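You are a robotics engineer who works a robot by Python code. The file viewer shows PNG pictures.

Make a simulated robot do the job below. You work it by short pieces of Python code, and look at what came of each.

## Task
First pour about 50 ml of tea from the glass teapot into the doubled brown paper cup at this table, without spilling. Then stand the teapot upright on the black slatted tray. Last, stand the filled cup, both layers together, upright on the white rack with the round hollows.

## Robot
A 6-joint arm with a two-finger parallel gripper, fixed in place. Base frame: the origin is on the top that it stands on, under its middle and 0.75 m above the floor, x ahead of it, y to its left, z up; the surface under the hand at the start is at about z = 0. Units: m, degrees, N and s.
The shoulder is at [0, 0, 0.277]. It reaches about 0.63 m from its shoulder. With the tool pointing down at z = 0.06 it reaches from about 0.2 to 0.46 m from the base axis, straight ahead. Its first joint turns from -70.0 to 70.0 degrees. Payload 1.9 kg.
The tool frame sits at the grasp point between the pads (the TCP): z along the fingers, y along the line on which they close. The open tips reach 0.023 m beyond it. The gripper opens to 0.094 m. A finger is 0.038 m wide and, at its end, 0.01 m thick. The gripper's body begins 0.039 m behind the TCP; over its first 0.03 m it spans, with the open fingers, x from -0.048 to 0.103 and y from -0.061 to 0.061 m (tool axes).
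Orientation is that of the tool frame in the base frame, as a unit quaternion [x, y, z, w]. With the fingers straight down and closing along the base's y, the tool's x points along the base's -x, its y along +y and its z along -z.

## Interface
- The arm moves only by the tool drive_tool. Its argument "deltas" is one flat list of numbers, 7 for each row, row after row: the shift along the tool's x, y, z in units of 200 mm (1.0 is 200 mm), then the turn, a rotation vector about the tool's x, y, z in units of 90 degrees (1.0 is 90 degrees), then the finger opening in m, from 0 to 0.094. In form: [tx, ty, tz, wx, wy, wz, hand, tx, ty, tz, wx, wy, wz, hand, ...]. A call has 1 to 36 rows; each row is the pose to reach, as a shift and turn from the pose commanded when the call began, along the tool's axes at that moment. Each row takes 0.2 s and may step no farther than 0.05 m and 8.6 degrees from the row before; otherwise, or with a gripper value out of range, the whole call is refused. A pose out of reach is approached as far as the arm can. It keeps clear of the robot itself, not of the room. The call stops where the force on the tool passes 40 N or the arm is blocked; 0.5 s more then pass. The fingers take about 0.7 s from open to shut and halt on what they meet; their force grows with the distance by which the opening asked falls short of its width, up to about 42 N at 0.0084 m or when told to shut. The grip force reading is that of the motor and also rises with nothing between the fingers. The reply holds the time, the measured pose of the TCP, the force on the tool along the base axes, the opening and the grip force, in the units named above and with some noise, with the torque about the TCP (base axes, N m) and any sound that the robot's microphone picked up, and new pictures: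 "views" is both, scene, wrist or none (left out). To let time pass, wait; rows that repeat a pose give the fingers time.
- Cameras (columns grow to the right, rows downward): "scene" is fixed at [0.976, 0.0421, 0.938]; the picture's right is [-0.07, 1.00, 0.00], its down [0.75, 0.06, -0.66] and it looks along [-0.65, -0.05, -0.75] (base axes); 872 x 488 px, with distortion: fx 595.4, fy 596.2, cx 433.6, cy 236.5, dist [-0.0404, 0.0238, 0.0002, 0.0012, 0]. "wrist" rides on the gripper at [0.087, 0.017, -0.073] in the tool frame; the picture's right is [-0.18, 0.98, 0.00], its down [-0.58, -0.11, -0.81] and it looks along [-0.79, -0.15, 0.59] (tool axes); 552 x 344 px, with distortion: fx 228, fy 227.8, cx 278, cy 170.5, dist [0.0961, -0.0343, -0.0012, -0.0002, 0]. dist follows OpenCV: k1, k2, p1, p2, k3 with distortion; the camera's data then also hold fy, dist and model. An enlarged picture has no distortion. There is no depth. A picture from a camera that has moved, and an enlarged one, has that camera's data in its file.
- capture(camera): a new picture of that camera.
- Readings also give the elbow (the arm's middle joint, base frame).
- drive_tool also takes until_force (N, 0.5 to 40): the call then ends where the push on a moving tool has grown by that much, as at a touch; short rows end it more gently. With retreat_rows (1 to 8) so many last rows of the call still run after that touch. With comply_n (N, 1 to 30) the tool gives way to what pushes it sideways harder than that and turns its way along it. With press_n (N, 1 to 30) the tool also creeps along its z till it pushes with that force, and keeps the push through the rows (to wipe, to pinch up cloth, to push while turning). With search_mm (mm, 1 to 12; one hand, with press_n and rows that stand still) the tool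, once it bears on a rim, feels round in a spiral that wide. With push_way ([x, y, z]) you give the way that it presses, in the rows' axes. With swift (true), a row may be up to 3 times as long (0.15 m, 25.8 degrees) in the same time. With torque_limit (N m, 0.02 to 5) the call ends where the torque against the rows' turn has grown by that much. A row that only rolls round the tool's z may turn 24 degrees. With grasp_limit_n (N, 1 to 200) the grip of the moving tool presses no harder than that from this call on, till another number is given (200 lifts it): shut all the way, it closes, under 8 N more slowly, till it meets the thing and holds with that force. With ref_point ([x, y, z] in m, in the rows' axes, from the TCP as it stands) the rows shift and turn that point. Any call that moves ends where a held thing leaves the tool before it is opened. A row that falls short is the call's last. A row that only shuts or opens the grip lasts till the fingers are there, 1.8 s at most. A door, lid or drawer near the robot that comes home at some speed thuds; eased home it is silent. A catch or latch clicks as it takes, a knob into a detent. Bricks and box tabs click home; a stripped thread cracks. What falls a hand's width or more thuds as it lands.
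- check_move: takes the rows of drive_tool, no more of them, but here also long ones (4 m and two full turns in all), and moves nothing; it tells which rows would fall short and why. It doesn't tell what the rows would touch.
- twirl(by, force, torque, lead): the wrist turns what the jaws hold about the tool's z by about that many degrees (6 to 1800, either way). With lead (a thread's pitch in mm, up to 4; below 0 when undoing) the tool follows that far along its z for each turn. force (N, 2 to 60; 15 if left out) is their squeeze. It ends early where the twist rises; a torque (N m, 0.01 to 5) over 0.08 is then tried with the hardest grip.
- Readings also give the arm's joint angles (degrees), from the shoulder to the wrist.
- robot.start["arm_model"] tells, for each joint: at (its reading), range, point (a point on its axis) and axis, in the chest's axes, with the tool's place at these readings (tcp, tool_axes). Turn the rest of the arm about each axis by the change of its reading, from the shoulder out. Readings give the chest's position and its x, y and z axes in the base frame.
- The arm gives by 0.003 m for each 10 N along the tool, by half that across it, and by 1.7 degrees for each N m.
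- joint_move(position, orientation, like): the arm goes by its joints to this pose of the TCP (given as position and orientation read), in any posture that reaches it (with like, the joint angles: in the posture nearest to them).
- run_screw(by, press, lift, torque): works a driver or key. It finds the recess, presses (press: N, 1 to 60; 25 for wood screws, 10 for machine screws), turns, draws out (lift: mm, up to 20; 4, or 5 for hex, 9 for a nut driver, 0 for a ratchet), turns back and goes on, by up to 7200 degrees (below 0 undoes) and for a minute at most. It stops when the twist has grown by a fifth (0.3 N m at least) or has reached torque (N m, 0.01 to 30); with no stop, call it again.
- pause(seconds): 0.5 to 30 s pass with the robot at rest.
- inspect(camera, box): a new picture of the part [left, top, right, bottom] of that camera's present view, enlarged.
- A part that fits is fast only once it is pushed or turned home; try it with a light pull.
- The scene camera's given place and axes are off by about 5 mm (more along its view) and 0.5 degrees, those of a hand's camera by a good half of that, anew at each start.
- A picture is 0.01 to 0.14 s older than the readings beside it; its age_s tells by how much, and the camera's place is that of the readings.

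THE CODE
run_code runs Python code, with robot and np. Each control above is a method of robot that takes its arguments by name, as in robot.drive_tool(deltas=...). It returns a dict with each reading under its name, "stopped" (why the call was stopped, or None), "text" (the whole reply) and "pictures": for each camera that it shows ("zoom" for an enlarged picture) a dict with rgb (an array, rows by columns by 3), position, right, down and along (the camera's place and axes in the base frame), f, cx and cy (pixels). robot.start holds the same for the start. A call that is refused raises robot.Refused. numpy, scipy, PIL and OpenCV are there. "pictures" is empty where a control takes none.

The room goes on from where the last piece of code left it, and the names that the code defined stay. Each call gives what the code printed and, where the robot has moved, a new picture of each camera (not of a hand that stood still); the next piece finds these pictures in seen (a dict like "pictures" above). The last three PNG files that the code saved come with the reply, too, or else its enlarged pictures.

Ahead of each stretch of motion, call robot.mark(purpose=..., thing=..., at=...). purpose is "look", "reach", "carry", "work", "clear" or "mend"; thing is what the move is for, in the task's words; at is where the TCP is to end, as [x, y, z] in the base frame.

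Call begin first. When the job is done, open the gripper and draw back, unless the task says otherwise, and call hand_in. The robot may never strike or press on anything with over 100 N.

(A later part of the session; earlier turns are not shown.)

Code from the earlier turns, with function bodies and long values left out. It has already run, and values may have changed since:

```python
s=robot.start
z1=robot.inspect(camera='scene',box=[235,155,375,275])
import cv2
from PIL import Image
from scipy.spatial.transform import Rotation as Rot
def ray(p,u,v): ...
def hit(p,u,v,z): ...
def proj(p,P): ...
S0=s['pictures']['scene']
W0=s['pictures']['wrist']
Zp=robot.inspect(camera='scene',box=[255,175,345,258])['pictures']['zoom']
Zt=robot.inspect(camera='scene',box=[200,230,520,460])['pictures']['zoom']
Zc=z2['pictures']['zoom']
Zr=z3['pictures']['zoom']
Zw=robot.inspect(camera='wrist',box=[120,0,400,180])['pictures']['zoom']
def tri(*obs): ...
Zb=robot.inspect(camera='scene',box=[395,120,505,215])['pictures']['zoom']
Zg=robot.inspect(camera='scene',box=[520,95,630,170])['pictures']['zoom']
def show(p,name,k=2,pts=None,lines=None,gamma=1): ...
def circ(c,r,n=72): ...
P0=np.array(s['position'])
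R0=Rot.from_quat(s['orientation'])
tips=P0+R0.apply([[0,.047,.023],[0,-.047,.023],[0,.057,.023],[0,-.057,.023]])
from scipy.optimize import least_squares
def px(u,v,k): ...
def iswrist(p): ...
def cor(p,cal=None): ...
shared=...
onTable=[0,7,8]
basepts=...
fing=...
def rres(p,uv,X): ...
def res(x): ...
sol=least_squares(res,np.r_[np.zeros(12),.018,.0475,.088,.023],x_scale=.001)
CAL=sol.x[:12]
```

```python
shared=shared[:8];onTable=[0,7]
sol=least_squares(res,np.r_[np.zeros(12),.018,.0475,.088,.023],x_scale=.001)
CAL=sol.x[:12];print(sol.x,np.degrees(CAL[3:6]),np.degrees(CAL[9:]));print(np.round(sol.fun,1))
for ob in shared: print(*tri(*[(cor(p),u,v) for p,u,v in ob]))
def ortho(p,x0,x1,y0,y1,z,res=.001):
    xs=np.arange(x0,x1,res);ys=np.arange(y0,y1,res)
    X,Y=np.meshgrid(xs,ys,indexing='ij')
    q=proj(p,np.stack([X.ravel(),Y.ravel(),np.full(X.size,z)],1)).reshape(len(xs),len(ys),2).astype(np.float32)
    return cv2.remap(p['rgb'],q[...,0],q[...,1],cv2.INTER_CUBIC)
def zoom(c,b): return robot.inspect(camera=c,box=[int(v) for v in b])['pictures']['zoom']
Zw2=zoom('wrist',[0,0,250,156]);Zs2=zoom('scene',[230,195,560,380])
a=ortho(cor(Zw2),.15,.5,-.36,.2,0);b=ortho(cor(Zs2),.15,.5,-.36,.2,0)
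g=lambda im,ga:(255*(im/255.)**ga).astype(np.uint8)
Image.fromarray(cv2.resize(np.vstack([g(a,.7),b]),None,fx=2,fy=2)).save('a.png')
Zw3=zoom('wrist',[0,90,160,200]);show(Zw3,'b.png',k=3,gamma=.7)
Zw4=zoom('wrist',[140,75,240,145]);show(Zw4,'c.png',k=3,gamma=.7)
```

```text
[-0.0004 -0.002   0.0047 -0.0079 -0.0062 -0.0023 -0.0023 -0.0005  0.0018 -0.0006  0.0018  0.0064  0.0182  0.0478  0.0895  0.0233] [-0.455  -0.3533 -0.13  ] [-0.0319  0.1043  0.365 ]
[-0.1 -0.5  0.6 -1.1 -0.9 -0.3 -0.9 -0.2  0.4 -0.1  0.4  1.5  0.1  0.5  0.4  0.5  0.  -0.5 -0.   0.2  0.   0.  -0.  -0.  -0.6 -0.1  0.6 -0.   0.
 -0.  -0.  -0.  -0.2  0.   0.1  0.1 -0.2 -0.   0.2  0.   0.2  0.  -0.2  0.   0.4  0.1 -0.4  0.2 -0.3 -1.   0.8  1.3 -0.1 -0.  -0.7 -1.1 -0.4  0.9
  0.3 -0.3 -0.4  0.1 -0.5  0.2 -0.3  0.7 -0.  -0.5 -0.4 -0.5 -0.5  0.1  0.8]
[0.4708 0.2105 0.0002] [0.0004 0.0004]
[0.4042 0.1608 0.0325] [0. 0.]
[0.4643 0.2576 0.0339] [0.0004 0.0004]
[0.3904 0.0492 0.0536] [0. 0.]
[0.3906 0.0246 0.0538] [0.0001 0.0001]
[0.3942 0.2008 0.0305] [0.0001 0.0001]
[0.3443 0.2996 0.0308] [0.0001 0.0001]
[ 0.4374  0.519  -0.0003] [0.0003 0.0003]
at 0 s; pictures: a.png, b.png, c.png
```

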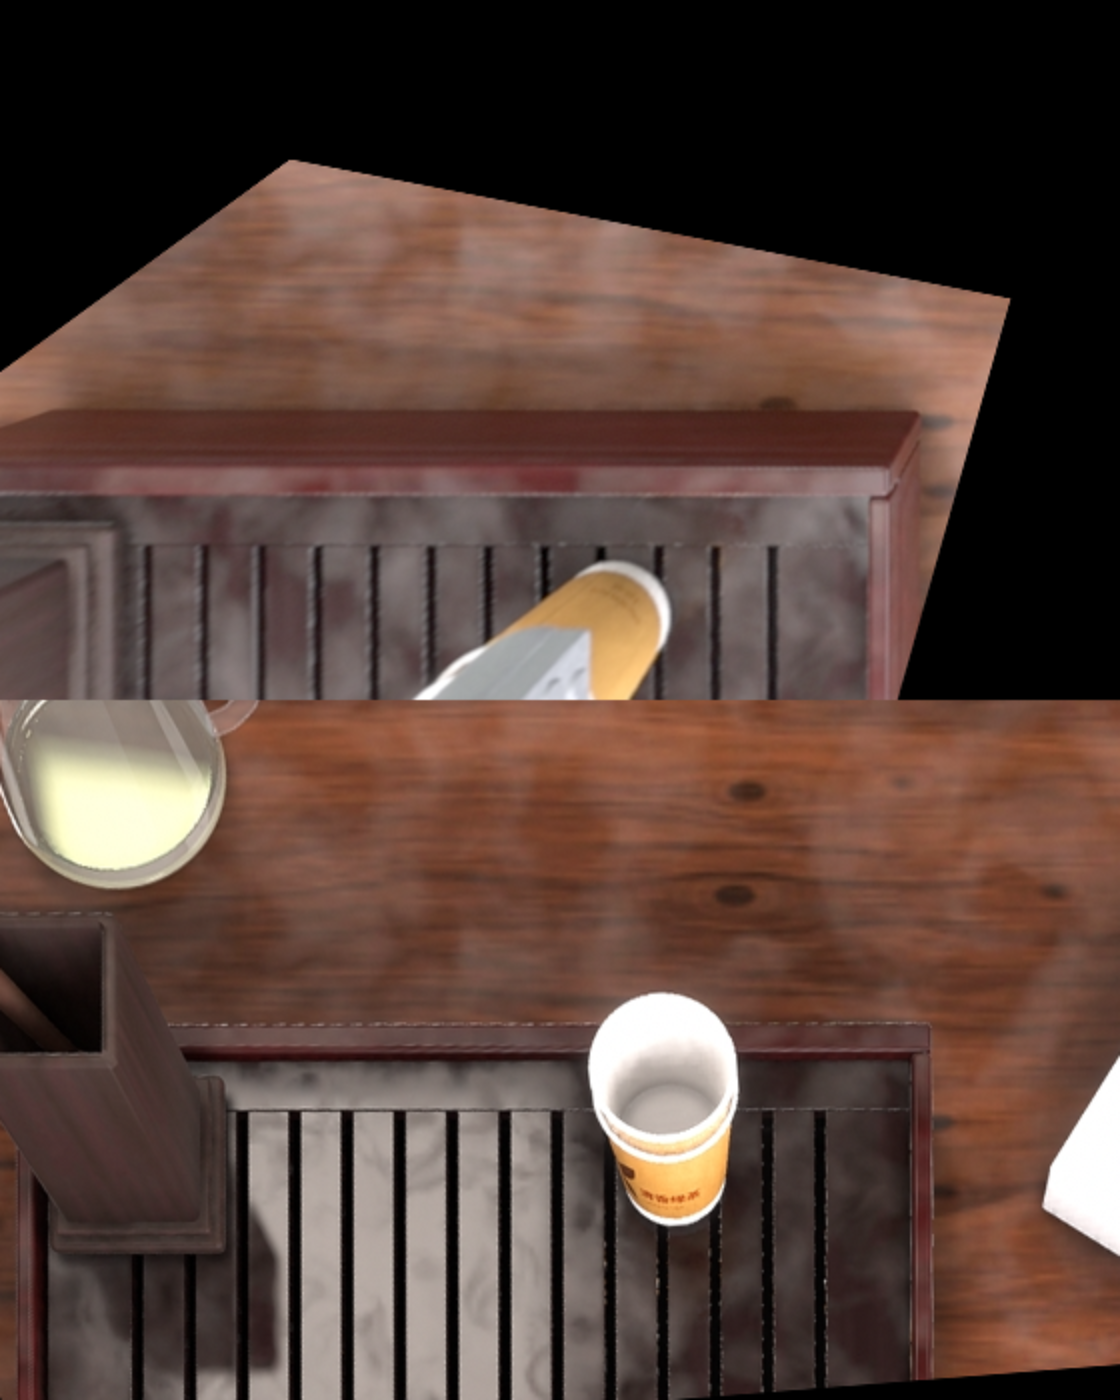

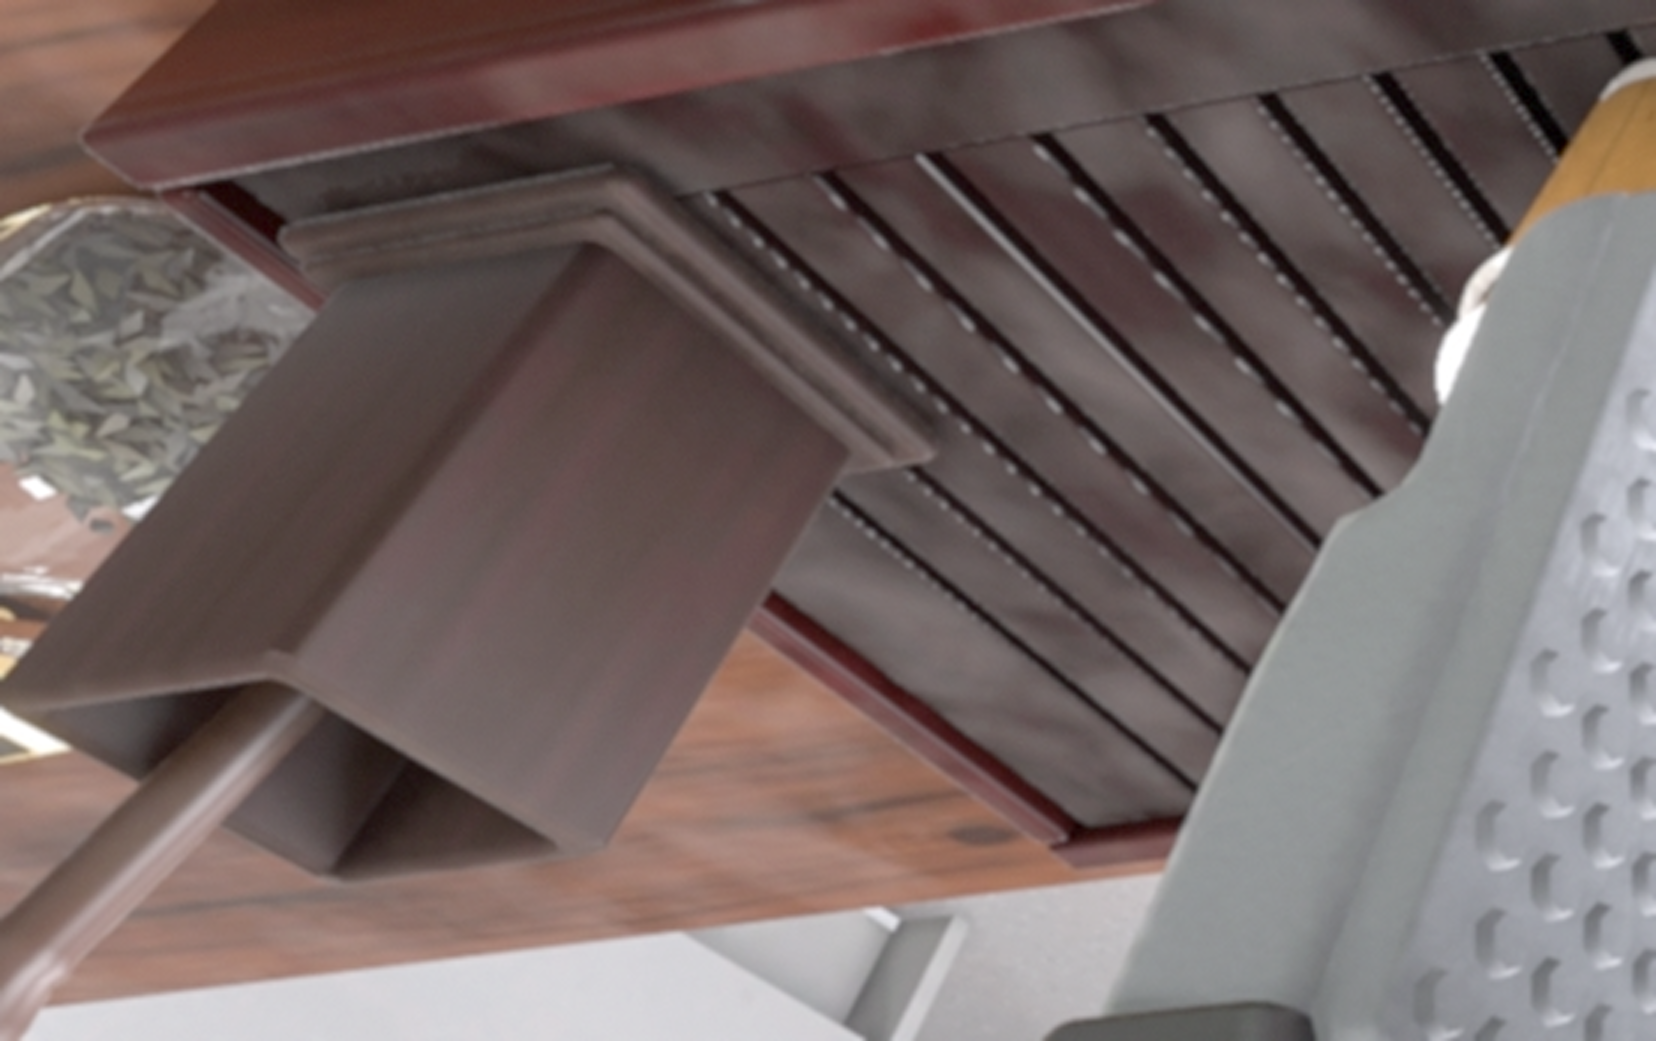

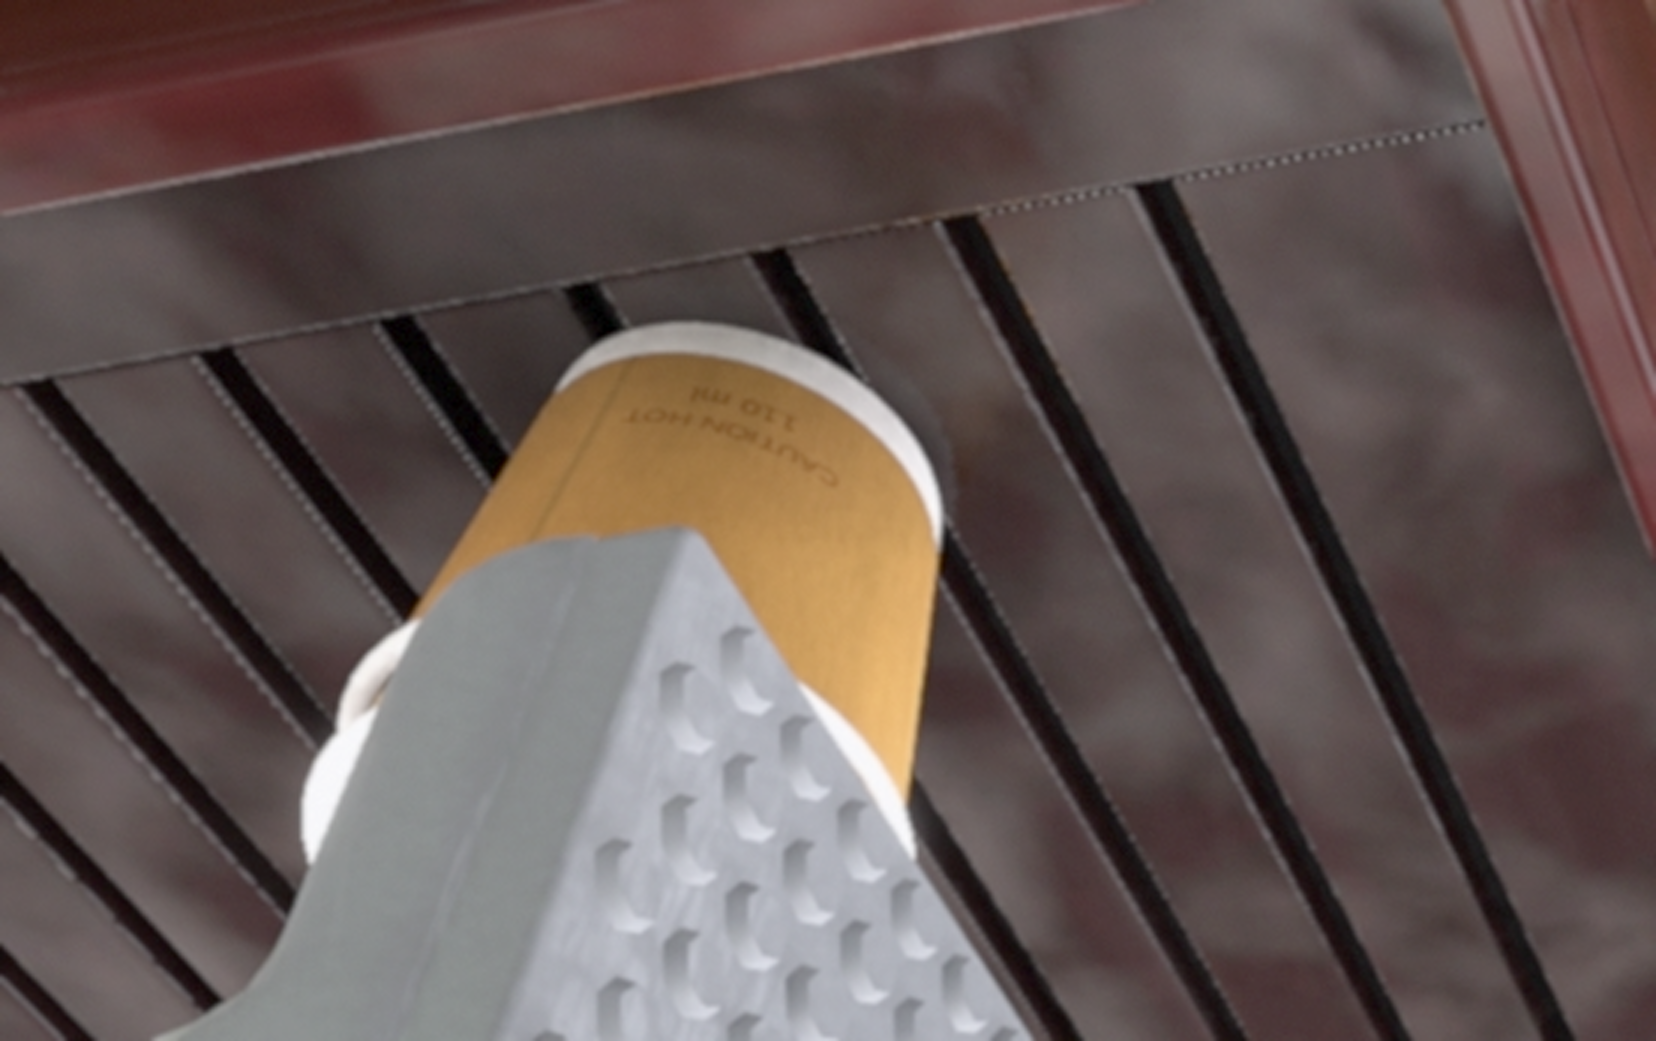

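```python
def fitc(p,pts,z,k=1):
    Q=np.array([hit(cor(p),*px(u,v,k),z)[:2] for u,v in pts])
    so=least_squares(lambda x:np.linalg.norm(Q-x[:2],axis=1)-x[2],[*Q.mean(0),.04])
    return so.x,round(float(np.std(so.fun)),5)
bot=[(600,843),(650,888),(730,925),(830,939),(930,927),(1030,890),(1110,838),(1170,770),(1194,700)]
rim=[(600,405),(700,430),(780,424),(870,398),(950,348),(995,290),(1010,220),(985,150),(930,102),(870,82),(790,76),(700,90)]
liq=[(680,870),(820,896),(950,878),(1060,826),(1130,760),(600,610),(660,535),(760,480),(930,445),(1050,473),(1130,535)]
for z in(0,.003,.006,.009):print('bot',z,*fitc(Zp,bot,z,2))
for z in(.012,.016,.02):print('liq',z,*fitc(Zp,liq,z,2))
for z in(.12,.13,.14,.15):print('rim',z,*fitc(Zp,rim,z,2))
cb=[(372,350),(390,373),(415,385),(440,388),(470,383),(495,368),(510,347)]
cbw=[(560,385),(600,342),(650,323),(700,321),(780,340),(860,380),(915,440),(941,510)]
print('cupbot',fitc(Zc,cb,.0537),fitc(Zw4,cbw,.0537,3))
cr=[(333,185),(345,150),(380,119),(437,105),(490,116),(528,148),(543,190),(440,284),(380,266),(500,267)]
for z in(.115,.12,.125,.13):print('cuprim',z,*fitc(Zc,cr,z))
print('holder',tri((cor(Zw3),*px(280,660,3)),(cor(Zt),*px(588,126,2))),tri((cor(Zw3),*px(603,850,3)),(cor(Zt),*px(556,253,2))))
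print('slot12',tri((cor(Zw3),*px(715,193,3)),(cor(Zt),*px(680,307,2))))
Zc2=zoom('scene',[395,280,455,342]);show(Zc2,'a.png',gamma=2)
Zp2=zoom('scene',[265,210,335,258]);show(Zp2,'b.png')
Zp3=zoom('scene',[255,178,320,218]);show(Zp3,'c.png')
```

```text
bot 0 [ 0.1879 -0.3028  0.056 ] 0.0002
bot 0.003 [ 0.1904 -0.3017  0.0558] 0.0002
bot 0.006 [ 0.1929 -0.3006  0.0557] 0.0002
bot 0.009 [ 0.1954 -0.2995  0.0555] 0.0002
liq 0.012 [ 0.1921 -0.3013  0.0525] 0.00044
liq 0.016 [ 0.1955 -0.2999  0.0522] 0.00044
liq 0.02 [ 0.1989 -0.2984  0.052 ] 0.00044
rim 0.12 [ 0.1952 -0.2998  0.0406] 0.00019
rim 0.13 [ 0.2047 -0.2956  0.0401] 0.00019
rim 0.14 [ 0.2143 -0.2915  0.0396] 0.00019
rim 0.15 [ 0.2238 -0.2873  0.0391] 0.00019
cupbot (array([ 0.4209, -0.0194,  0.0239]), 0.00012) (array([ 0.4205, -0.0196,  0.0239]), 0.00014)
cuprim 0.115 [ 0.4121 -0.0202  0.0328] 0.00045
cuprim 0.12 [ 0.4155 -0.0198  0.0326] 0.00045
cuprim 0.125 [ 0.4189 -0.0194  0.0324] 0.00044
cuprim 0.13 [ 0.4223 -0.0191  0.0322] 0.00044
holder (array([ 0.3888, -0.2415,  0.1721]), array([0.0004, 0.0004])) (array([ 0.4488, -0.2397,  0.1721]), array([0.0001, 0.0001]))
slot12 (array([ 0.3905, -0.2243,  0.0527]), array([0.0002, 0.0002]))
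at 0 s; pictures: a.png, b.png, c.png
```

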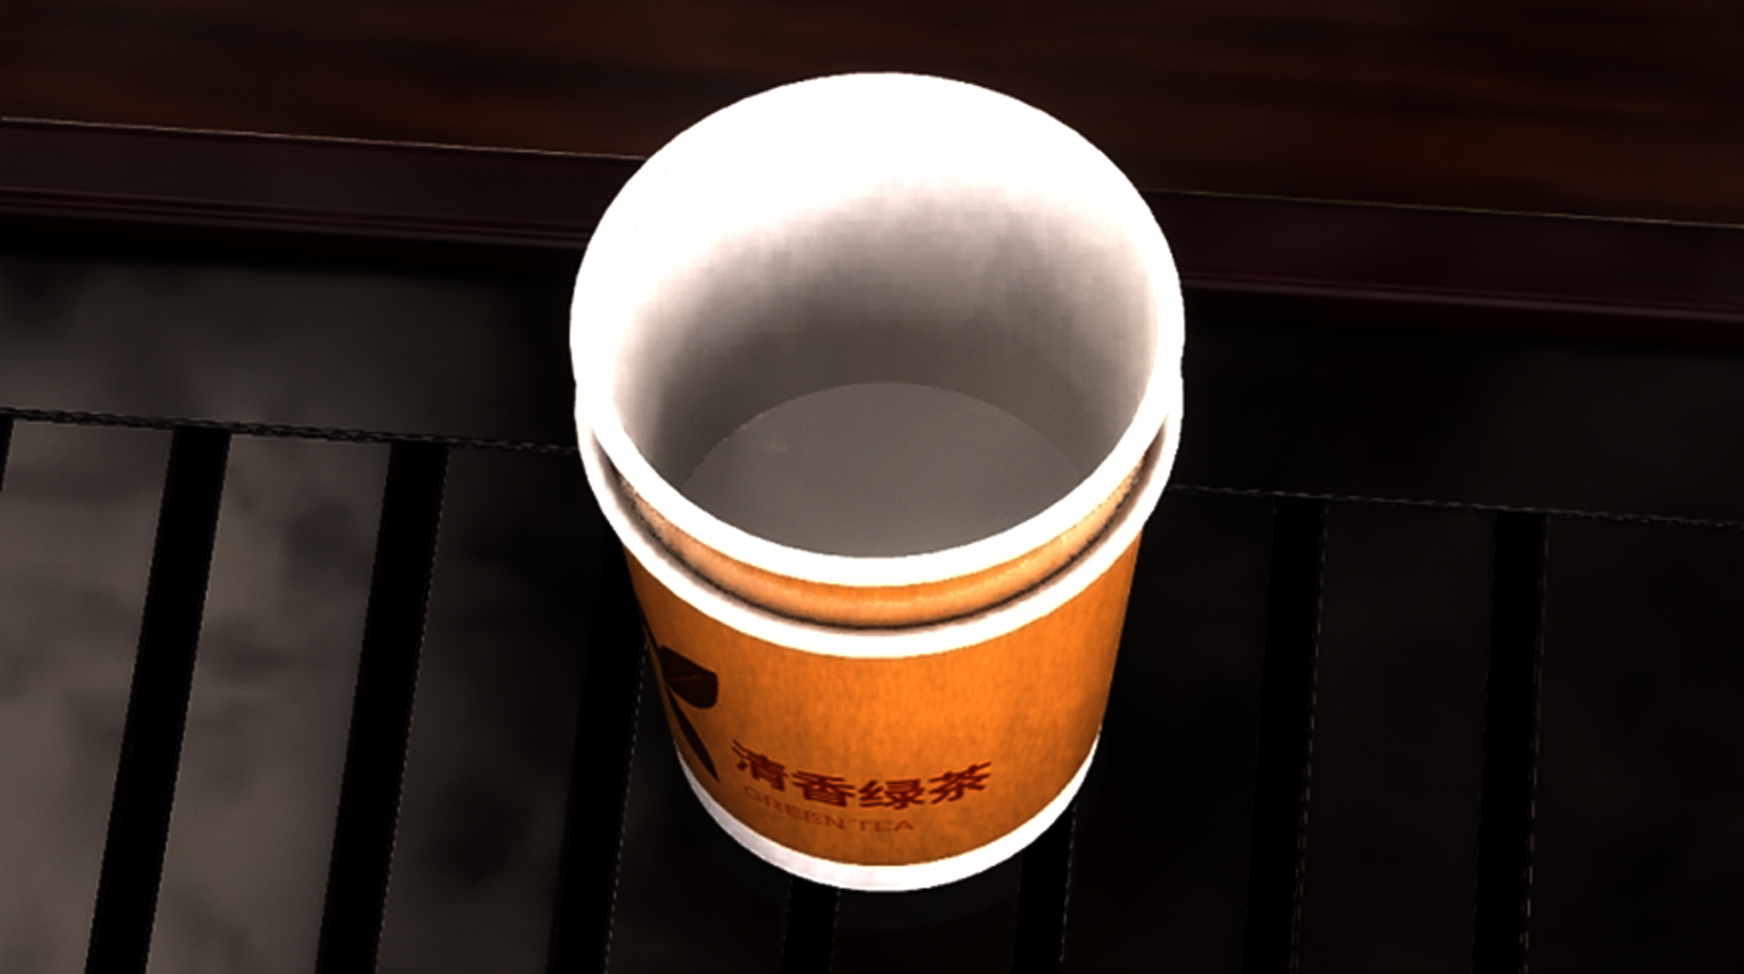

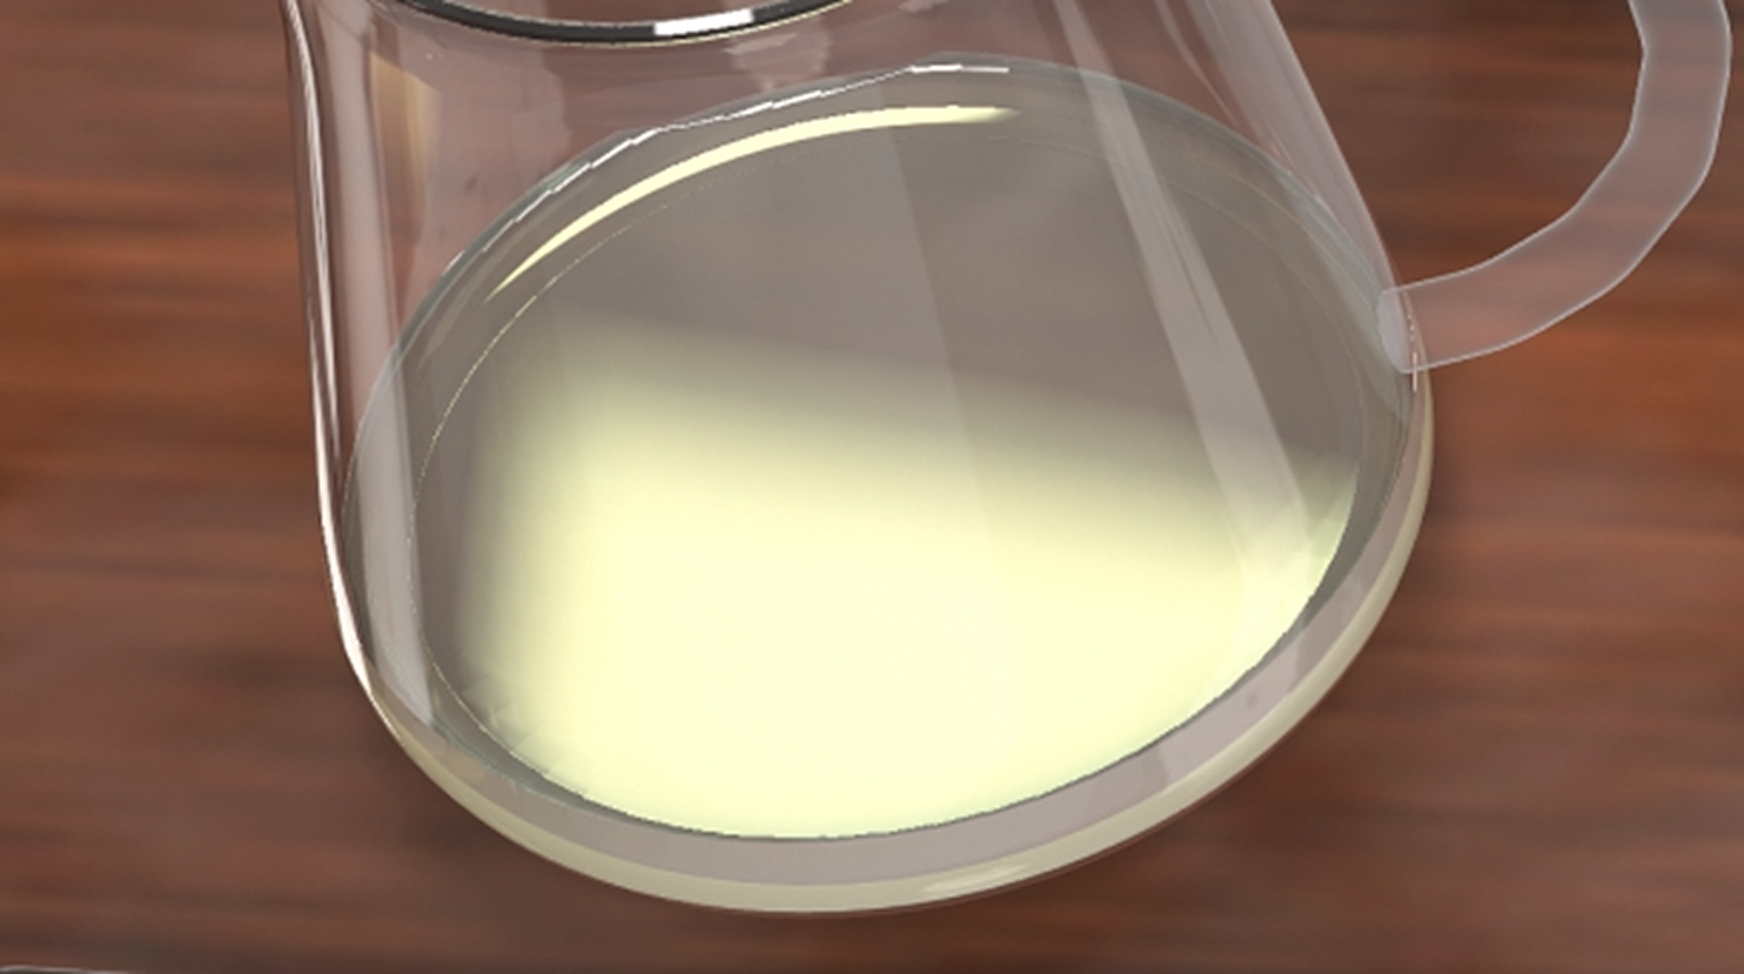

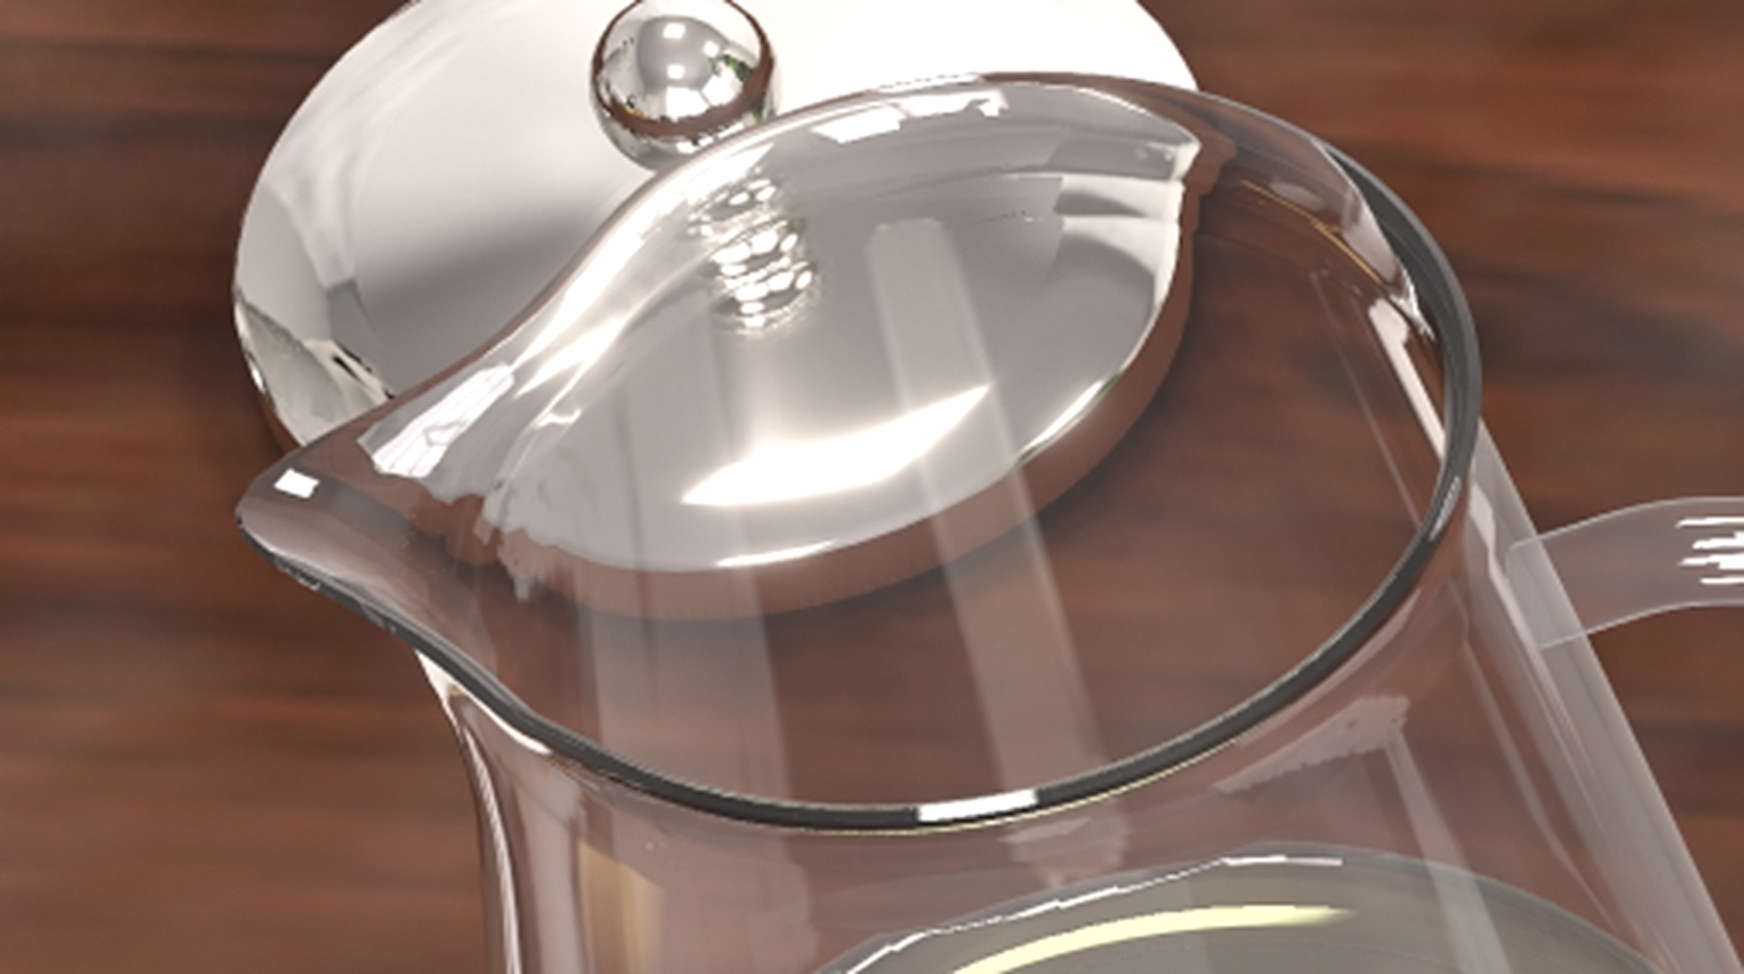

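```python
PC=np.array([.193,-.3006,0]);CUP=np.array([.4207,-.0195,.0537])
for z in(.112,.118,.122):
    t=hit(cor(Zp3),*px(240,510,2),z)-PC;print(z,t,np.degrees(np.arctan2(t[1],t[0])),np.hypot(*t[:2]))
def onplane(p,uv,c,az):
    f=np.array([np.cos(np.radians(az)),np.sin(np.radians(az)),0]);n=np.array([-f[1],f[0],0])
    o,d=ray(cor(p),*uv);X=o+d*((c-o)@n)/(d@n);return np.array([(X-c)@f,X[2]])
hp=[(1043,322),(1120,303),(1200,306),(1280,337),(1325,385),(1343,440),(1335,495),(1290,555),(1240,586),(1176,603)]
for az in(-60,-66,-72):
    print(az,np.array([onplane(Zp,px(u,v,2),PC,az) for u,v in hp]).T)
# cup circles on its axis
def onaxis(p,pts,c,k=1,z0=.1):
    def f(x): return [np.linalg.norm((hit(cor(p),*px(u,v,k),x[0])-c)[:2])-x[1] for u,v in pts]
    so=least_squares(f,[z0,.03]);return so.x,round(float(np.std(so.fun)),5)
print('rim outer',onaxis(Zc2,[(570,325),(640,165),(750,97),(885,72),(1030,104),(1140,190),(1184,320),(870,586),(720,545),(1040,541)],CUP,2))
print('rim inner',onaxis(Zc2,[(612,390),(680,492),(870,558),(1050,505),(1140,395)],CUP,2))
print('rim2 outer',onaxis(Zc2,[(575,410),(610,520),(720,620),(870,658),(1030,622),(1140,532),(1183,410)],CUP,2))
print('floor',onaxis(Zc2,[(690,473),(760,413),(885,381),(1000,407),(1078,470)],CUP,2,.07))
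print('lid',fitc(Zp,[(416,180),(450,80),(540,8),(880,80),(878,170),(780,290),(650,313)],.012,2))
print('infuser',hit(cor(z1['pictures']['zoom']),128,122,0.003))
AM=s['arm_model'];CH=np.array([0,0,.2774])
J=[0,1,3,4,5,6];Q0=np.array(AM['at'])[J];RG=np.array(AM['range'])[J];PT=np.array(AM['point'])[J];AX=np.array(AM['axis'])[J];AX/=np.linalg.norm(AX,axis=1)[:,None]
def rod(a,t):
    K=np.array([[0,-a[2],a[1]],[a[2],0,-a[0]],[-a[1],a[0],0]]);return np.eye(3)+np.sin(t)*K+(1-np.cos(t))*K@K
def fk(q,full=False):
    R=np.eye(3);t=np.zeros(3);pts=[]
    for i in range(6):
        pts.append(R@PT[i]+t+CH)
        Ri=rod(AX[i],np.radians(q[i]-Q0[i]));ti=PT[i]-Ri@PT[i]
        t=R@ti+t;R=R@Ri
    p=R@np.array(AM['tcp'])+t+CH;M=R@np.array(AM['tool_axes']).T
    return (p,M,np.array(pts)) if full else (p,M)
def ik(p,M,q0):
    def f(q):
        a,B=fk(q);return np.r_[(a-p),.15*Rot.from_matrix(B@M.T).as_rotvec()]
    so=least_squares(f,np.clip(q0,RG[:,0]+.01,RG[:,1]-.01),bounds=(RG[:,0],RG[:,1]),max_nfev=60);return so.x,np.linalg.norm(so.fun)
def ori(az,pitch):
    # tool z along azimuth az, pitched down by pitch; camera on the under side
    return (Rot.from_euler('z',az,degrees=True)*Rot.from_euler('y',90+pitch,degrees=True)).as_matrix()
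print(fk(Q0),ori(0,90))
```

```text
0.112 [ 0.0066 -0.057   0.112 ] -83.37497356365478 0.05739332316949758
0.118 [ 0.0122 -0.0541  0.118 ] -77.24953907174887 0.05547191321045437
0.122 [ 0.016  -0.0522  0.122 ] -72.95820707092554 0.054562392264941605
-60 [[-0.042  -0.0555 -0.0689 -0.0815 -0.0878 -0.0892 -0.086  -0.076  -0.0661 -0.0542]
 [ 0.0814  0.08    0.0733  0.0599  0.0449  0.03    0.0171  0.0059  0.0023  0.0035]]
-66 [[-0.0416 -0.0548 -0.0679 -0.0802 -0.0863 -0.0877 -0.0846 -0.0748 -0.0651 -0.0535]
 [ 0.0858  0.0858  0.0805  0.0686  0.0544  0.0399  0.0267  0.0145  0.0098  0.0097]]
-72 [[-0.0416 -0.0547 -0.0676 -0.0798 -0.0858 -0.0872 -0.0841 -0.0745 -0.0649 -0.0534]
 [ 0.0901  0.0915  0.0876  0.0771  0.0637  0.0495  0.0361  0.0229  0.0172  0.0157]]
rim outer (array([0.1277, 0.0321]), 0.00028)
rim inner (array([0.1269, 0.0286]), 0.0002)
rim2 outer (array([0.1135, 0.032 ]), 0.00028)
floor (array([0.0799, 0.0249]), 0.00021)
lid (array([ 0.0676, -0.372 ,  0.0451]), 0.00158)
infuser [ 0.0603 -0.4947  0.003 ]
(array([0.2571, 0.1902, 0.3412]), array([[-1.    ,  0.001 ,  0.0027],
       [ 0.001 ,  1.    ,  0.0009],
       [-0.0027,  0.0009, -1.    ]])) [[-1.  0.  0.]
 [ 0.  1.  0.]
 [-0.  0. -1.]]
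at 0 s; pictures: none, as the robot has not moved
```

```python
def fv(az): return np.array([np.cos(np.radians(az)),np.sin(np.radians(az)),0])
UP=np.array([0,0,1.])
def potR(az,tilt): return (Rot.from_euler('z',az,degrees=True)*Rot.from_euler('y',tilt,degrees=True)).as_matrix()
print(np.array([onplane(Zp,px(u,v,2),PC,-78) for u,v in hp]).T)
G=np.array([-.082,0,.08]);LIP=np.array([.055,0,.118]);PIT=38
q=np.array([40,40,120,0,0,0.])
def best(p,M):
    out=[]
    for q4 in(-120,-40,40,120):
        for q5 in(-80,80):
            q,e=ik(p,M,[np.degrees(-np.arctan2(p[1],p[0])),40,90,q4,q5,-q4])
            if e<1e-3 and not any(np.abs(q-o).max()<2 for o in out): out.append(q)
    return np.round(out)
print('grasp',best(PC+potR(-78,0)@G,ori(-78,PIT)))
for az in(-70,-90,-110):
    for t in(0,45,80,95):
        L=CUP*[1,1,0]-.01*fv(az)+UP*(.143 if t>50 else .2 if t>0 else .24)-fv(az)*(.04 if t==0 else 0)
        print(az,t,best(L+potR(az,t)@(G-LIP),ori(az,PIT+t)).tolist())
for az in(-10,-30):print('place',best(np.array([.49,-.14,.054])+potR(az,0)@G,ori(az,PIT)))
```

```text
[[-0.042  -0.0552 -0.0682 -0.0803 -0.0863 -0.0876 -0.0846 -0.075  -0.0655 -0.0539]
 [ 0.0945  0.0973  0.0948  0.0856  0.073   0.0591  0.0455  0.0314  0.0247  0.0219]]
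grasp [[ 32.  62. 143.  61. -84.  43.]]
-70 0 [[-42.0, 59.0, 62.0, -80.0, 104.0, 95.0]]
-70 45 [[-19.0, 41.0, 62.0, -35.0, 92.0, 63.0]]
-70 80 [[4.0, 53.0, 42.0, -14.0, 118.0, 27.0]]
-70 95 []
-90 0 []
-90 45 []
-90 80 [[4.0, 52.0, 45.0, -5.0, 104.0, 51.0], [4.0, 52.0, 45.0, -119.0, -104.0, -64.0]]
-90 95 [[13.0, 56.0, 39.0, 3.0, 117.0, 38.0], [13.0, 56.0, 39.0, -99.0, -117.0, -64.0]]
-110 0 []
-110 45 []
-110 80 [[4.0, 51.0, 47.0, 1.0, 90.0, 74.0], [4.0, 51.0, 47.0, -126.0, -90.0, -52.0]]
-110 95 [[13.0, 46.0, 60.0, 19.0, 88.0, 58.0], [13.0, 46.0, 59.0, -109.0, -88.0, -71.0]]
place [[ 20.  50. 112.  -4. -41.  16.]]
place [[   6.   51.  109. -157.   40.  156.]
 [   6.   51.  109.   44.  -40.   -3.]]
at 0 s; pictures: none, as the robot has not moved
```

```python
G=np.array([-.081,0,.083]);PIT=45
print('grasp',best(PC+potR(-78,0)@G,ori(-78,PIT)))
for az,t in[(-50,0),(-60,0),(-60,20),(-70,30),(-80,45),(-85,55),(-90,65),(-90,80),(-90,90),(-90,97),(-100,70),(-100,90),(-100,100)]:
    L=CUP*[1,1,0]-np.interp(t,[0,45],[.04,.01])*fv(az)+UP*np.interp(t,[0,70],[.26,.143])
    print(az,t,best(L+potR(az,t)@(G-LIP),ori(az,PIT+t)).tolist())
from scipy.interpolate import PchipInterpolator,CubicSpline
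cmd=[np.array(s['position']),Rot.from_quat(s['orientation']).as_matrix()]
def mkrows(poses):
    p0,M0=cmd;rows=[]
    for p,M,w in poses:
        rows+=list(M0.T@(p-p0)/.2)+list(np.degrees(Rot.from_matrix(M0.T@M).as_rotvec())/90)+[float(w)]
    return [float(v) for v in rows]
def steps(poses):
    P=[cmd]+list(poses)
    return max(np.linalg.norm(a[0]-b[0]) for a,b in zip(P,P[1:])),max(np.degrees(Rot.from_matrix(a[1].T@b[1]).magnitude()) for a,b in zip(P,P[1:]))
last=s
def go(poses,**kw):
    global last
    r=robot.drive_tool(deltas=mkrows(poses),**kw);last=r
    if r['stopped']: cmd[:]=[np.array(r['position']),Rot.from_quat(r['orientation']).as_matrix()]
    else: cmd[:]=[np.array(poses[-1][0]),poses[-1][1]]
    print(r['text']);print('err',np.array(r['position'])-poses[-1][0],np.degrees(Rot.from_matrix(Rot.from_quat(r['orientation']).as_matrix()@poses[-1][1].T).as_rotvec()))
    return r
def ease(n,a=.25):
    t=np.linspace(0,1,1001);v=np.minimum(1,np.minimum(t,1-t)/a);v=np.sin(v*np.pi/2)**1.5;c=np.cumsum(v);c/=c[-1]
    return np.interp(np.arange(1,n+1)/n,t,c)
def joints(poses,q=None,ev=2):
    q=np.array(last['joint angles'])[J] if q is None else q
    for i,(p,M,w) in enumerate(poses):
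        q,e=ik(p,M,q)
        if i%ev==0 or e>1e-3 or i==len(poses)-1: print(i,np.round(p,3),np.round(q),round(e,4))
    return q
pre=PC+potR(-78,0)@(G+[-.022,0,.055])
K=np.array([[*cmd[0],0,90,.094],[.265,0,.29,-36,82,.075],[.21,-.15,.20,-68,69,.055],[*pre,-78,62,.05]])
f=CubicSpline([0,.42,.82,1],K,bc_type='natural')
path=[(k[:3],ori(k[3],k[4]),np.clip(k[5],.05,.094)) for k in f(ease(18))]
print(steps(path));joints(path);print(robot.check_move(deltas=mkrows(path))['text'])
```

```text
grasp [[ 35.  56. 143.  53. -70.  34.]]
-50 0 [[-42.0, 33.0, 107.0, -75.0, 69.0, 111.0], [-42.0, 33.0, 107.0, 143.0, -69.0, -31.0]]
-60 0 [[-41.0, 42.0, 88.0, -72.0, 82.0, 103.0], [-41.0, 42.0, 88.0, 156.0, -82.0, -30.0]]
-60 20 [[-32.0, 35.0, 86.0, -49.0, 74.0, 85.0]]
-70 30 [[-25.0, 42.0, 67.0, -41.0, 87.0, 75.0]]
-80 45 [[-15.0, 48.0, 50.0, -30.0, 98.0, 66.0]]
-85 55 [[-9.0, 51.0, 46.0, -21.0, 100.0, 62.0], [-9.0, 51.0, 46.0, -139.0, -100.0, -56.0]]
-90 65 [[-3.0, 52.0, 45.0, -10.0, 99.0, 60.0], [-3.0, 52.0, 45.0, -130.0, -99.0, -59.0]]
-90 80 [[6.0, 53.0, 46.0, 2.0, 105.0, 47.0], [6.0, 53.0, 46.0, -112.0, -105.0, -67.0]]
-90 90 [[12.0, 56.0, 42.0, 6.0, 114.0, 38.0], [12.0, 56.0, 42.0, -99.0, -114.0, -67.0]]
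-90 97 [[16.0, 60.0, 38.0, 8.0, 121.0, 32.0], [16.0, 60.0, 38.0, -88.0, -121.0, -64.0]]
-100 70 [[0.0, 53.0, 45.0, -3.0, 94.0, 67.0], [0.0, 53.0, 45.0, -127.0, -94.0, -56.0]]
-100 90 [[13.0, 51.0, 52.0, 15.0, 99.0, 48.0], [13.0, 51.0, 52.0, -104.0, -99.0, -71.0]]
-100 100 [[18.0, 53.0, 53.0, 21.0, 106.0, 38.0], [18.0, 53.0, 53.0, -92.0, -106.0, -74.0]]
(np.float64(0.034124033245765795), np.float64(6.528300091588783))
0 [0.257 0.187 0.341] [-36.  21.  77. -30.  99.   6.] 0.0
2 [0.261 0.153 0.333] [-31.  17.  85. -28.  92.  10.] 0.0
4 [0.267 0.091 0.318] [-20.  11.  97. -26.  81.  16.] 0.0
6 [0.267 0.027 0.299] [ -8.   8. 107. -24.  70.  22.] 0.0
8 [ 0.259 -0.034  0.277] [  3.   7. 116. -24.  58.  29.] 0.0
10 [ 0.241 -0.09   0.248] [ 14.   8. 125. -27.  43.  42.] 0.0
12 [ 0.217 -0.139  0.21 ] [ 24.  13. 134. -43.  26.  67.] 0.0
14 [ 0.189 -0.179  0.166] [  33.   23.  141. -106.   19.  135.] 0.0
16 [ 0.173 -0.198  0.14 ] [  38.   31.  143. -138.   27.  163.] 0.0
17 [ 0.172 -0.2    0.138] [  38.   31.  143. -140.   28.  164.] 0.0
every row is in reach
at 0 s; pictures: scene, wrist
```

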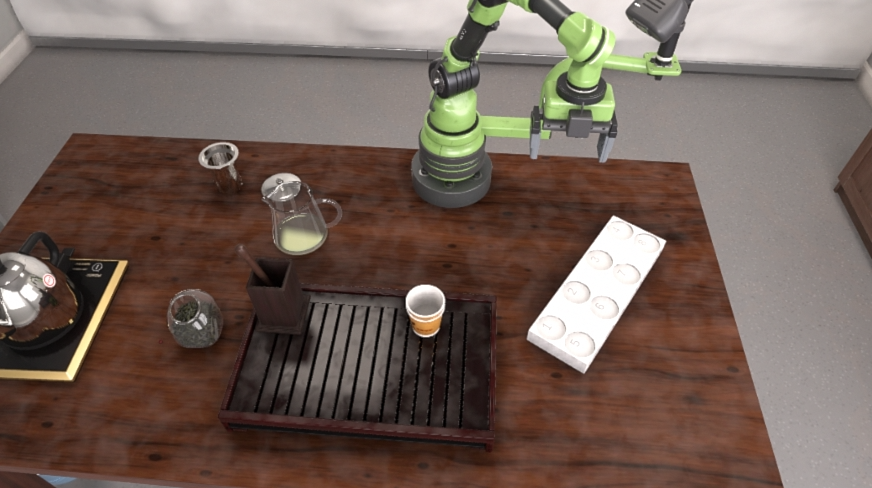

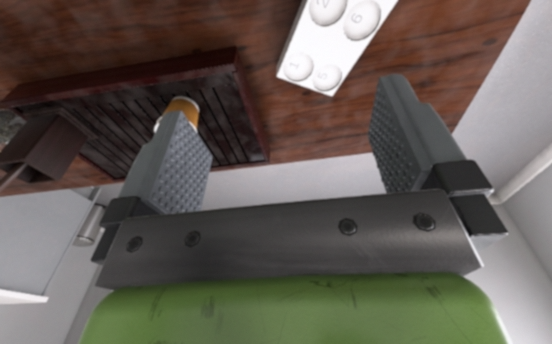

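```python
pre=PC+potR(-78,0)@(G+[-.022,0,.05])
print(best(pre,ori(-78,58)))
qpre,_=ik(pre,ori(-78,58),[38,31,143,55,-30,0]);print(qpre)
qs=np.array(s['joint angles'])[J];qs,_=ik(*cmd,qs)
qm,_=ik(np.array([.205,-.15,.2]),ori(-58,66),[24,13,134,30,-5,0]);print(qm)
def azp(M): return np.round([np.degrees(np.arctan2(-M[0,1],M[1,1])),np.degrees(np.arctan2(-M[2,2],-M[2,0])),np.degrees(np.arcsin(M[2,1]))],1)
def jp(t):
    e=np.array([t,t,t,t,t,t],float)
    q=qs+(qpre-qs)*e
    q[1]-=62*t*(1-t)*(.5+t); q[2]+=20*t*(1-t); q[0]+=15*t*(1-t)
    return q
path=[(*fk(jp(t)),.094-.044*t) for t in ease(19)]
for p,M,w in path: print(p,azp(M))
print(steps(path))
ext=[(PC+potR(-78+20*t,0)@(G+[-.022*(1-t),0,.05*(1-t)])+[.04*t,0,0],ori(-78+20*t,58-25*t),.05) for t in np.linspace(.125,1,8)]
print(robot.check_move(deltas=mkrows(path+ext))['text'])
old=[(k[:3],ori(k[3],k[4]),np.clip(k[5],.05,.094)) for k in f(ease(18))]
print(robot.check_move(deltas=mkrows(old+ext))['text'])
```

```text
[[  36.   34.  145. -148.   37.  170.]
 [  36.   34.  145.   51.  -37.    9.]]
[ 36.4934  34.1947 145.4454  51.3611 -36.8049   8.9631]
[ 28.6504  12.8571 140.8044 -69.9421  14.5337  89.3073]
[0.2583 0.1883 0.3401] [-0.2 89.7  0.3]
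[0.264  0.1807 0.3354] [-1.  89.4  1.1]
[0.2739 0.1662 0.3271] [-2.7 88.6  2.9]
[0.286  0.146  0.3171] [-5.4 87.1  5.5]
[0.2977 0.1228 0.3074] [-8.9 84.8  8.6]
[0.3077 0.0986 0.2989] [-12.9  82.   11.8]
[0.316  0.0733 0.2912] [-17.4  78.9  14.7]
[0.3223 0.0463 0.2836] [-22.3  75.7  17.3]
[0.3259 0.0175 0.2754] [-27.6  72.4  19.3]
[ 0.3262 -0.0132  0.2659] [-33.3  69.3  20.7]
[ 0.3222 -0.0455  0.2545] [-39.5  66.4  21.3]
[ 0.3129 -0.0784  0.2404] [-46.1  63.9  21. ]
[ 0.2974 -0.1109  0.2234] [-52.9  61.8  19.5]
[ 0.2751 -0.1413  0.2033] [-59.9  60.2  16.7]
[ 0.2461 -0.1675  0.1807] [-66.6  59.   12.5]
[ 0.2148 -0.1858  0.1592] [-72.2  58.3   7.5]
[ 0.1892 -0.1955  0.1432] [-75.9  58.    3.2]
[ 0.1749 -0.1992  0.1349] [-77.6  58.    0.6]
[ 0.1716 -0.1999  0.133 ] [-78.  58.  -0.]
(np.float64(0.04517889994294691), np.float64(8.276808853743425))
would fall short: row 13, 14, 21, 22, 23, 24, 25, 26 (row 13: the arm can't take that pose from this posture; short by 0.005 m and 1.0 degrees; another posture of the arm reaches the last pose)
would fall short: row 20, 21, 22, 23, 24, 25, 26 (row 20: joint 3, 6 at its end (1 is at the shoulder); short by 0.007 m and 4.0 degrees; another posture of the arm reaches the last pose)
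at 0 s; pictures: scene, wrist
```

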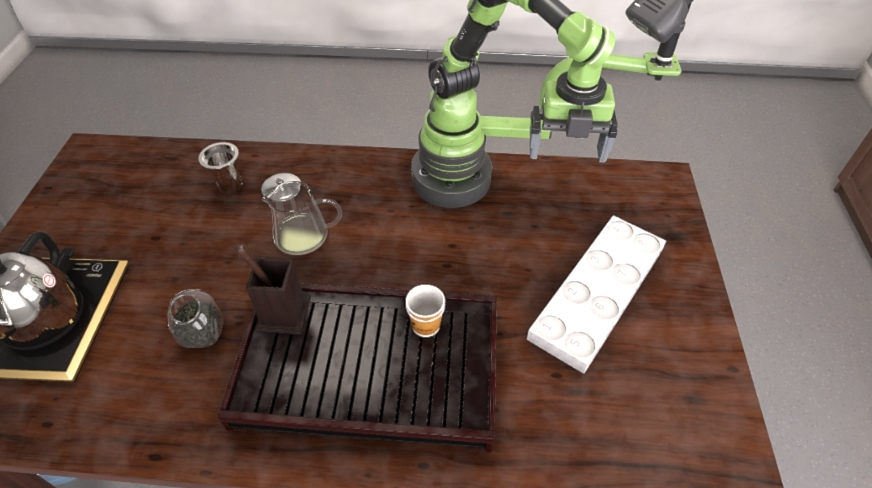

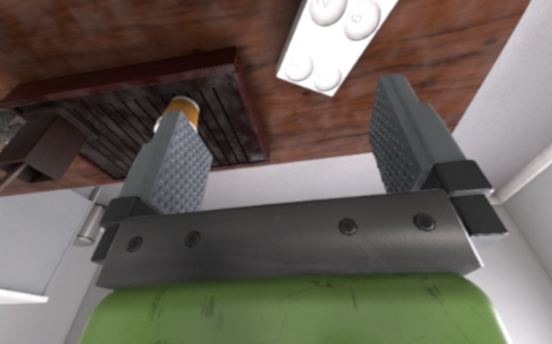

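```python
RGs=RG.copy();RG=RG+[-30,30]
for az in(-74,-78,-82):
  for pit in(45,50,55,60,65,70):
    q,e=ik(PC+potR(az,0)@[-.079,0,.086],ori(az,pit),[38,40,140,-150,50,165]);print(az,pit,np.round(q,1),round(e,4))
RG=RGs
G=np.array([-.079,0,.086])
for pit in(55,62,70):
  print(pit)
  for az,t in[(-60,0),(-70,30),(-80,45),(-90,65),(-95,75),(-95,85),(-95,95),(-105,75),(-105,95)]:
    L=CUP*[1,1,0]-np.interp(t,[0,45],[.04,.01])*fv(az)+UP*np.interp(t,[0,70],[.26,.143])
    q,e=ik(L+potR(az,t)@(G-LIP),ori(az,pit+t),[0,50,60,-20,100,60]);print(az,t,np.round(q),round(e,4))
  for az in(-10,-20,-30,-40):
    q,e=ik(np.array([.49,-.14,.054])+potR(az,0)@G,ori(az,pit),[10,50,100,-100,30,100]);print('place',az,np.round(q),round(e,4))
```

```text
-74 45 [  38.7   55.8  145.  -173.4   74.1  172.7] 0.0
-74 50 [  40.6   52.4  143.6 -171.2   63.2  173.7] 0.0
-74 55 [  42.5   49.5  141.7 -168.7   52.3  174.5] 0.0
-74 60 [  44.2   47.2  139.3 -165.6   41.6  174.8] 0.0
-74 65 [  45.9   45.5  136.5 -161.7   31.   174.2] 0.0
-74 70 [  47.5   44.5  133.3 -155.7   20.8  171.5] 0.0
-78 45 [  35.3   55.3  142.7 -165.2   69.5  174.9] 0.0
-78 50 [  37.5   52.1  141.5 -163.5   59.6  175.4] 0.0
-78 55 [  39.6   49.4  139.7 -161.2   49.5  175.4] 0.0
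-78 60 [  41.6   47.3  137.5 -158.1   39.4  174.9] 0.0
-78 65 [  43.6   45.7  134.9 -153.8   29.5  173.3] 0.0
-78 70 [  45.5   44.7  131.9 -146.6   19.9  168.8] 0.0
-82 45 [  32.5   54.8  140.  -157.    65.1  176. ] 0.0
-82 50 [  34.8   51.9  139.  -155.4   56.   175.9] 0.0
-82 55 [  37.1   49.4  137.5 -153.2   46.7  175.3] 0.0
-82 60 [  39.3   47.4  135.5 -150.    37.3  174.1] 0.0
-82 65 [  41.5   45.9  133.1 -145.1   28.   171.2] 0.0
-82 70 [  43.6   44.9  130.3 -136.4   19.1  164.7] 0.0
55
-60 0 [-37.  38.  88. -61.  76.  96.] 0.0
-70 30 [-21.  41.  66. -30.  86.  67.] 0.0
-80 45 [-11.  48.  52. -19.  96.  60.] 0.0
-90 65 [ 1. 52. 49.  1. 97. 54.] 0.0
-95 75 [ 7. 52. 51. 11. 97. 50.] 0.0
-95 85 [ 13.  54.  51.  17. 104.  41.] 0.0
-95 95 [ 18.  58.  48.  20. 114.  32.] 0.0
-105 75 [ 7. 50. 55. 16. 87. 61.] 0.0
-105 95 [18. 51. 62. 31. 98. 38.] 0.0
place -10 [ 19.  47. 100. -68.  -6.  64.] 0.0
place -20 [  14.   47.  100. -124.    5.  126.] 0.0
place -30 [  9.  48.  97. -88.  14.  99.] 0.0
place -40 [  4.  51.  92. -75.  24.  92.] 0.0
62
-60 0 [-34.  37.  87. -52.  73.  90.] 0.0
-70 30 [-18.  41.  66. -23.  86.  62.] 0.0
-80 45 [ -8.  48.  53. -12.  96.  56.] 0.0
-90 65 [ 3. 52. 51.  8. 98. 50.] 0.0
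-95 75 [ 9. 53. 53. 18. 98. 45.] 0.0
-95 85 [ 14.  56.  52.  22. 107.  36.] 0.0
-95 95 [ 19.  60.  49.  25. 117.  28.] 0.0
-105 75 [ 9. 51. 59. 24. 86. 54.] 0.0
-105 95 [ 20.  53.  63.  36. 101.  33.] 0.0
place -10 [  19.   48.   93. -156.  -13.  155.] 0.0
place -20 [ 14.  48.  94. -18.  12.  17.] 0.0
place -30 [ 10.  49.  91. -40.  19.  48.] 0.0
place -40 [  6.  51.  86. -47.  28.  61.] 0.0
70
-60 0 [-31.  36.  86. -43.  71.  83.] 0.0
-70 30 [-14.  42.  66. -15.  87.  56.] 0.0
-80 45 [-5. 49. 54. -4. 97. 51.] 0.0
-90 65 [ 6. 54. 53. 15. 99. 44.] 0.0
-95 75 [ 11.  55.  55.  24. 100.  39.] 0.0
-95 85 [ 16.  58.  53.  27. 110.  31.] 0.0
-95 95 [ 20.  62.  50.  29. 121.  23.] 0.0
-105 75 [11. 52. 62. 33. 88. 47.] 0.0
-105 95 [ 21.  56.  65.  41. 106.  26.] 0.0
place -10 [ 18.  50.  85.  -1.  29. -21.] 0.0
place -20 [ 14.  50.  85. -12.  29.   2.] 0.0
place -30 [ 11.  51.  83. -22.  32.  22.] 0.0
place -40 [  8.  53.  78. -29.  39.  37.] 0.0
at 0 s; pictures: none, as the robot has not moved
```

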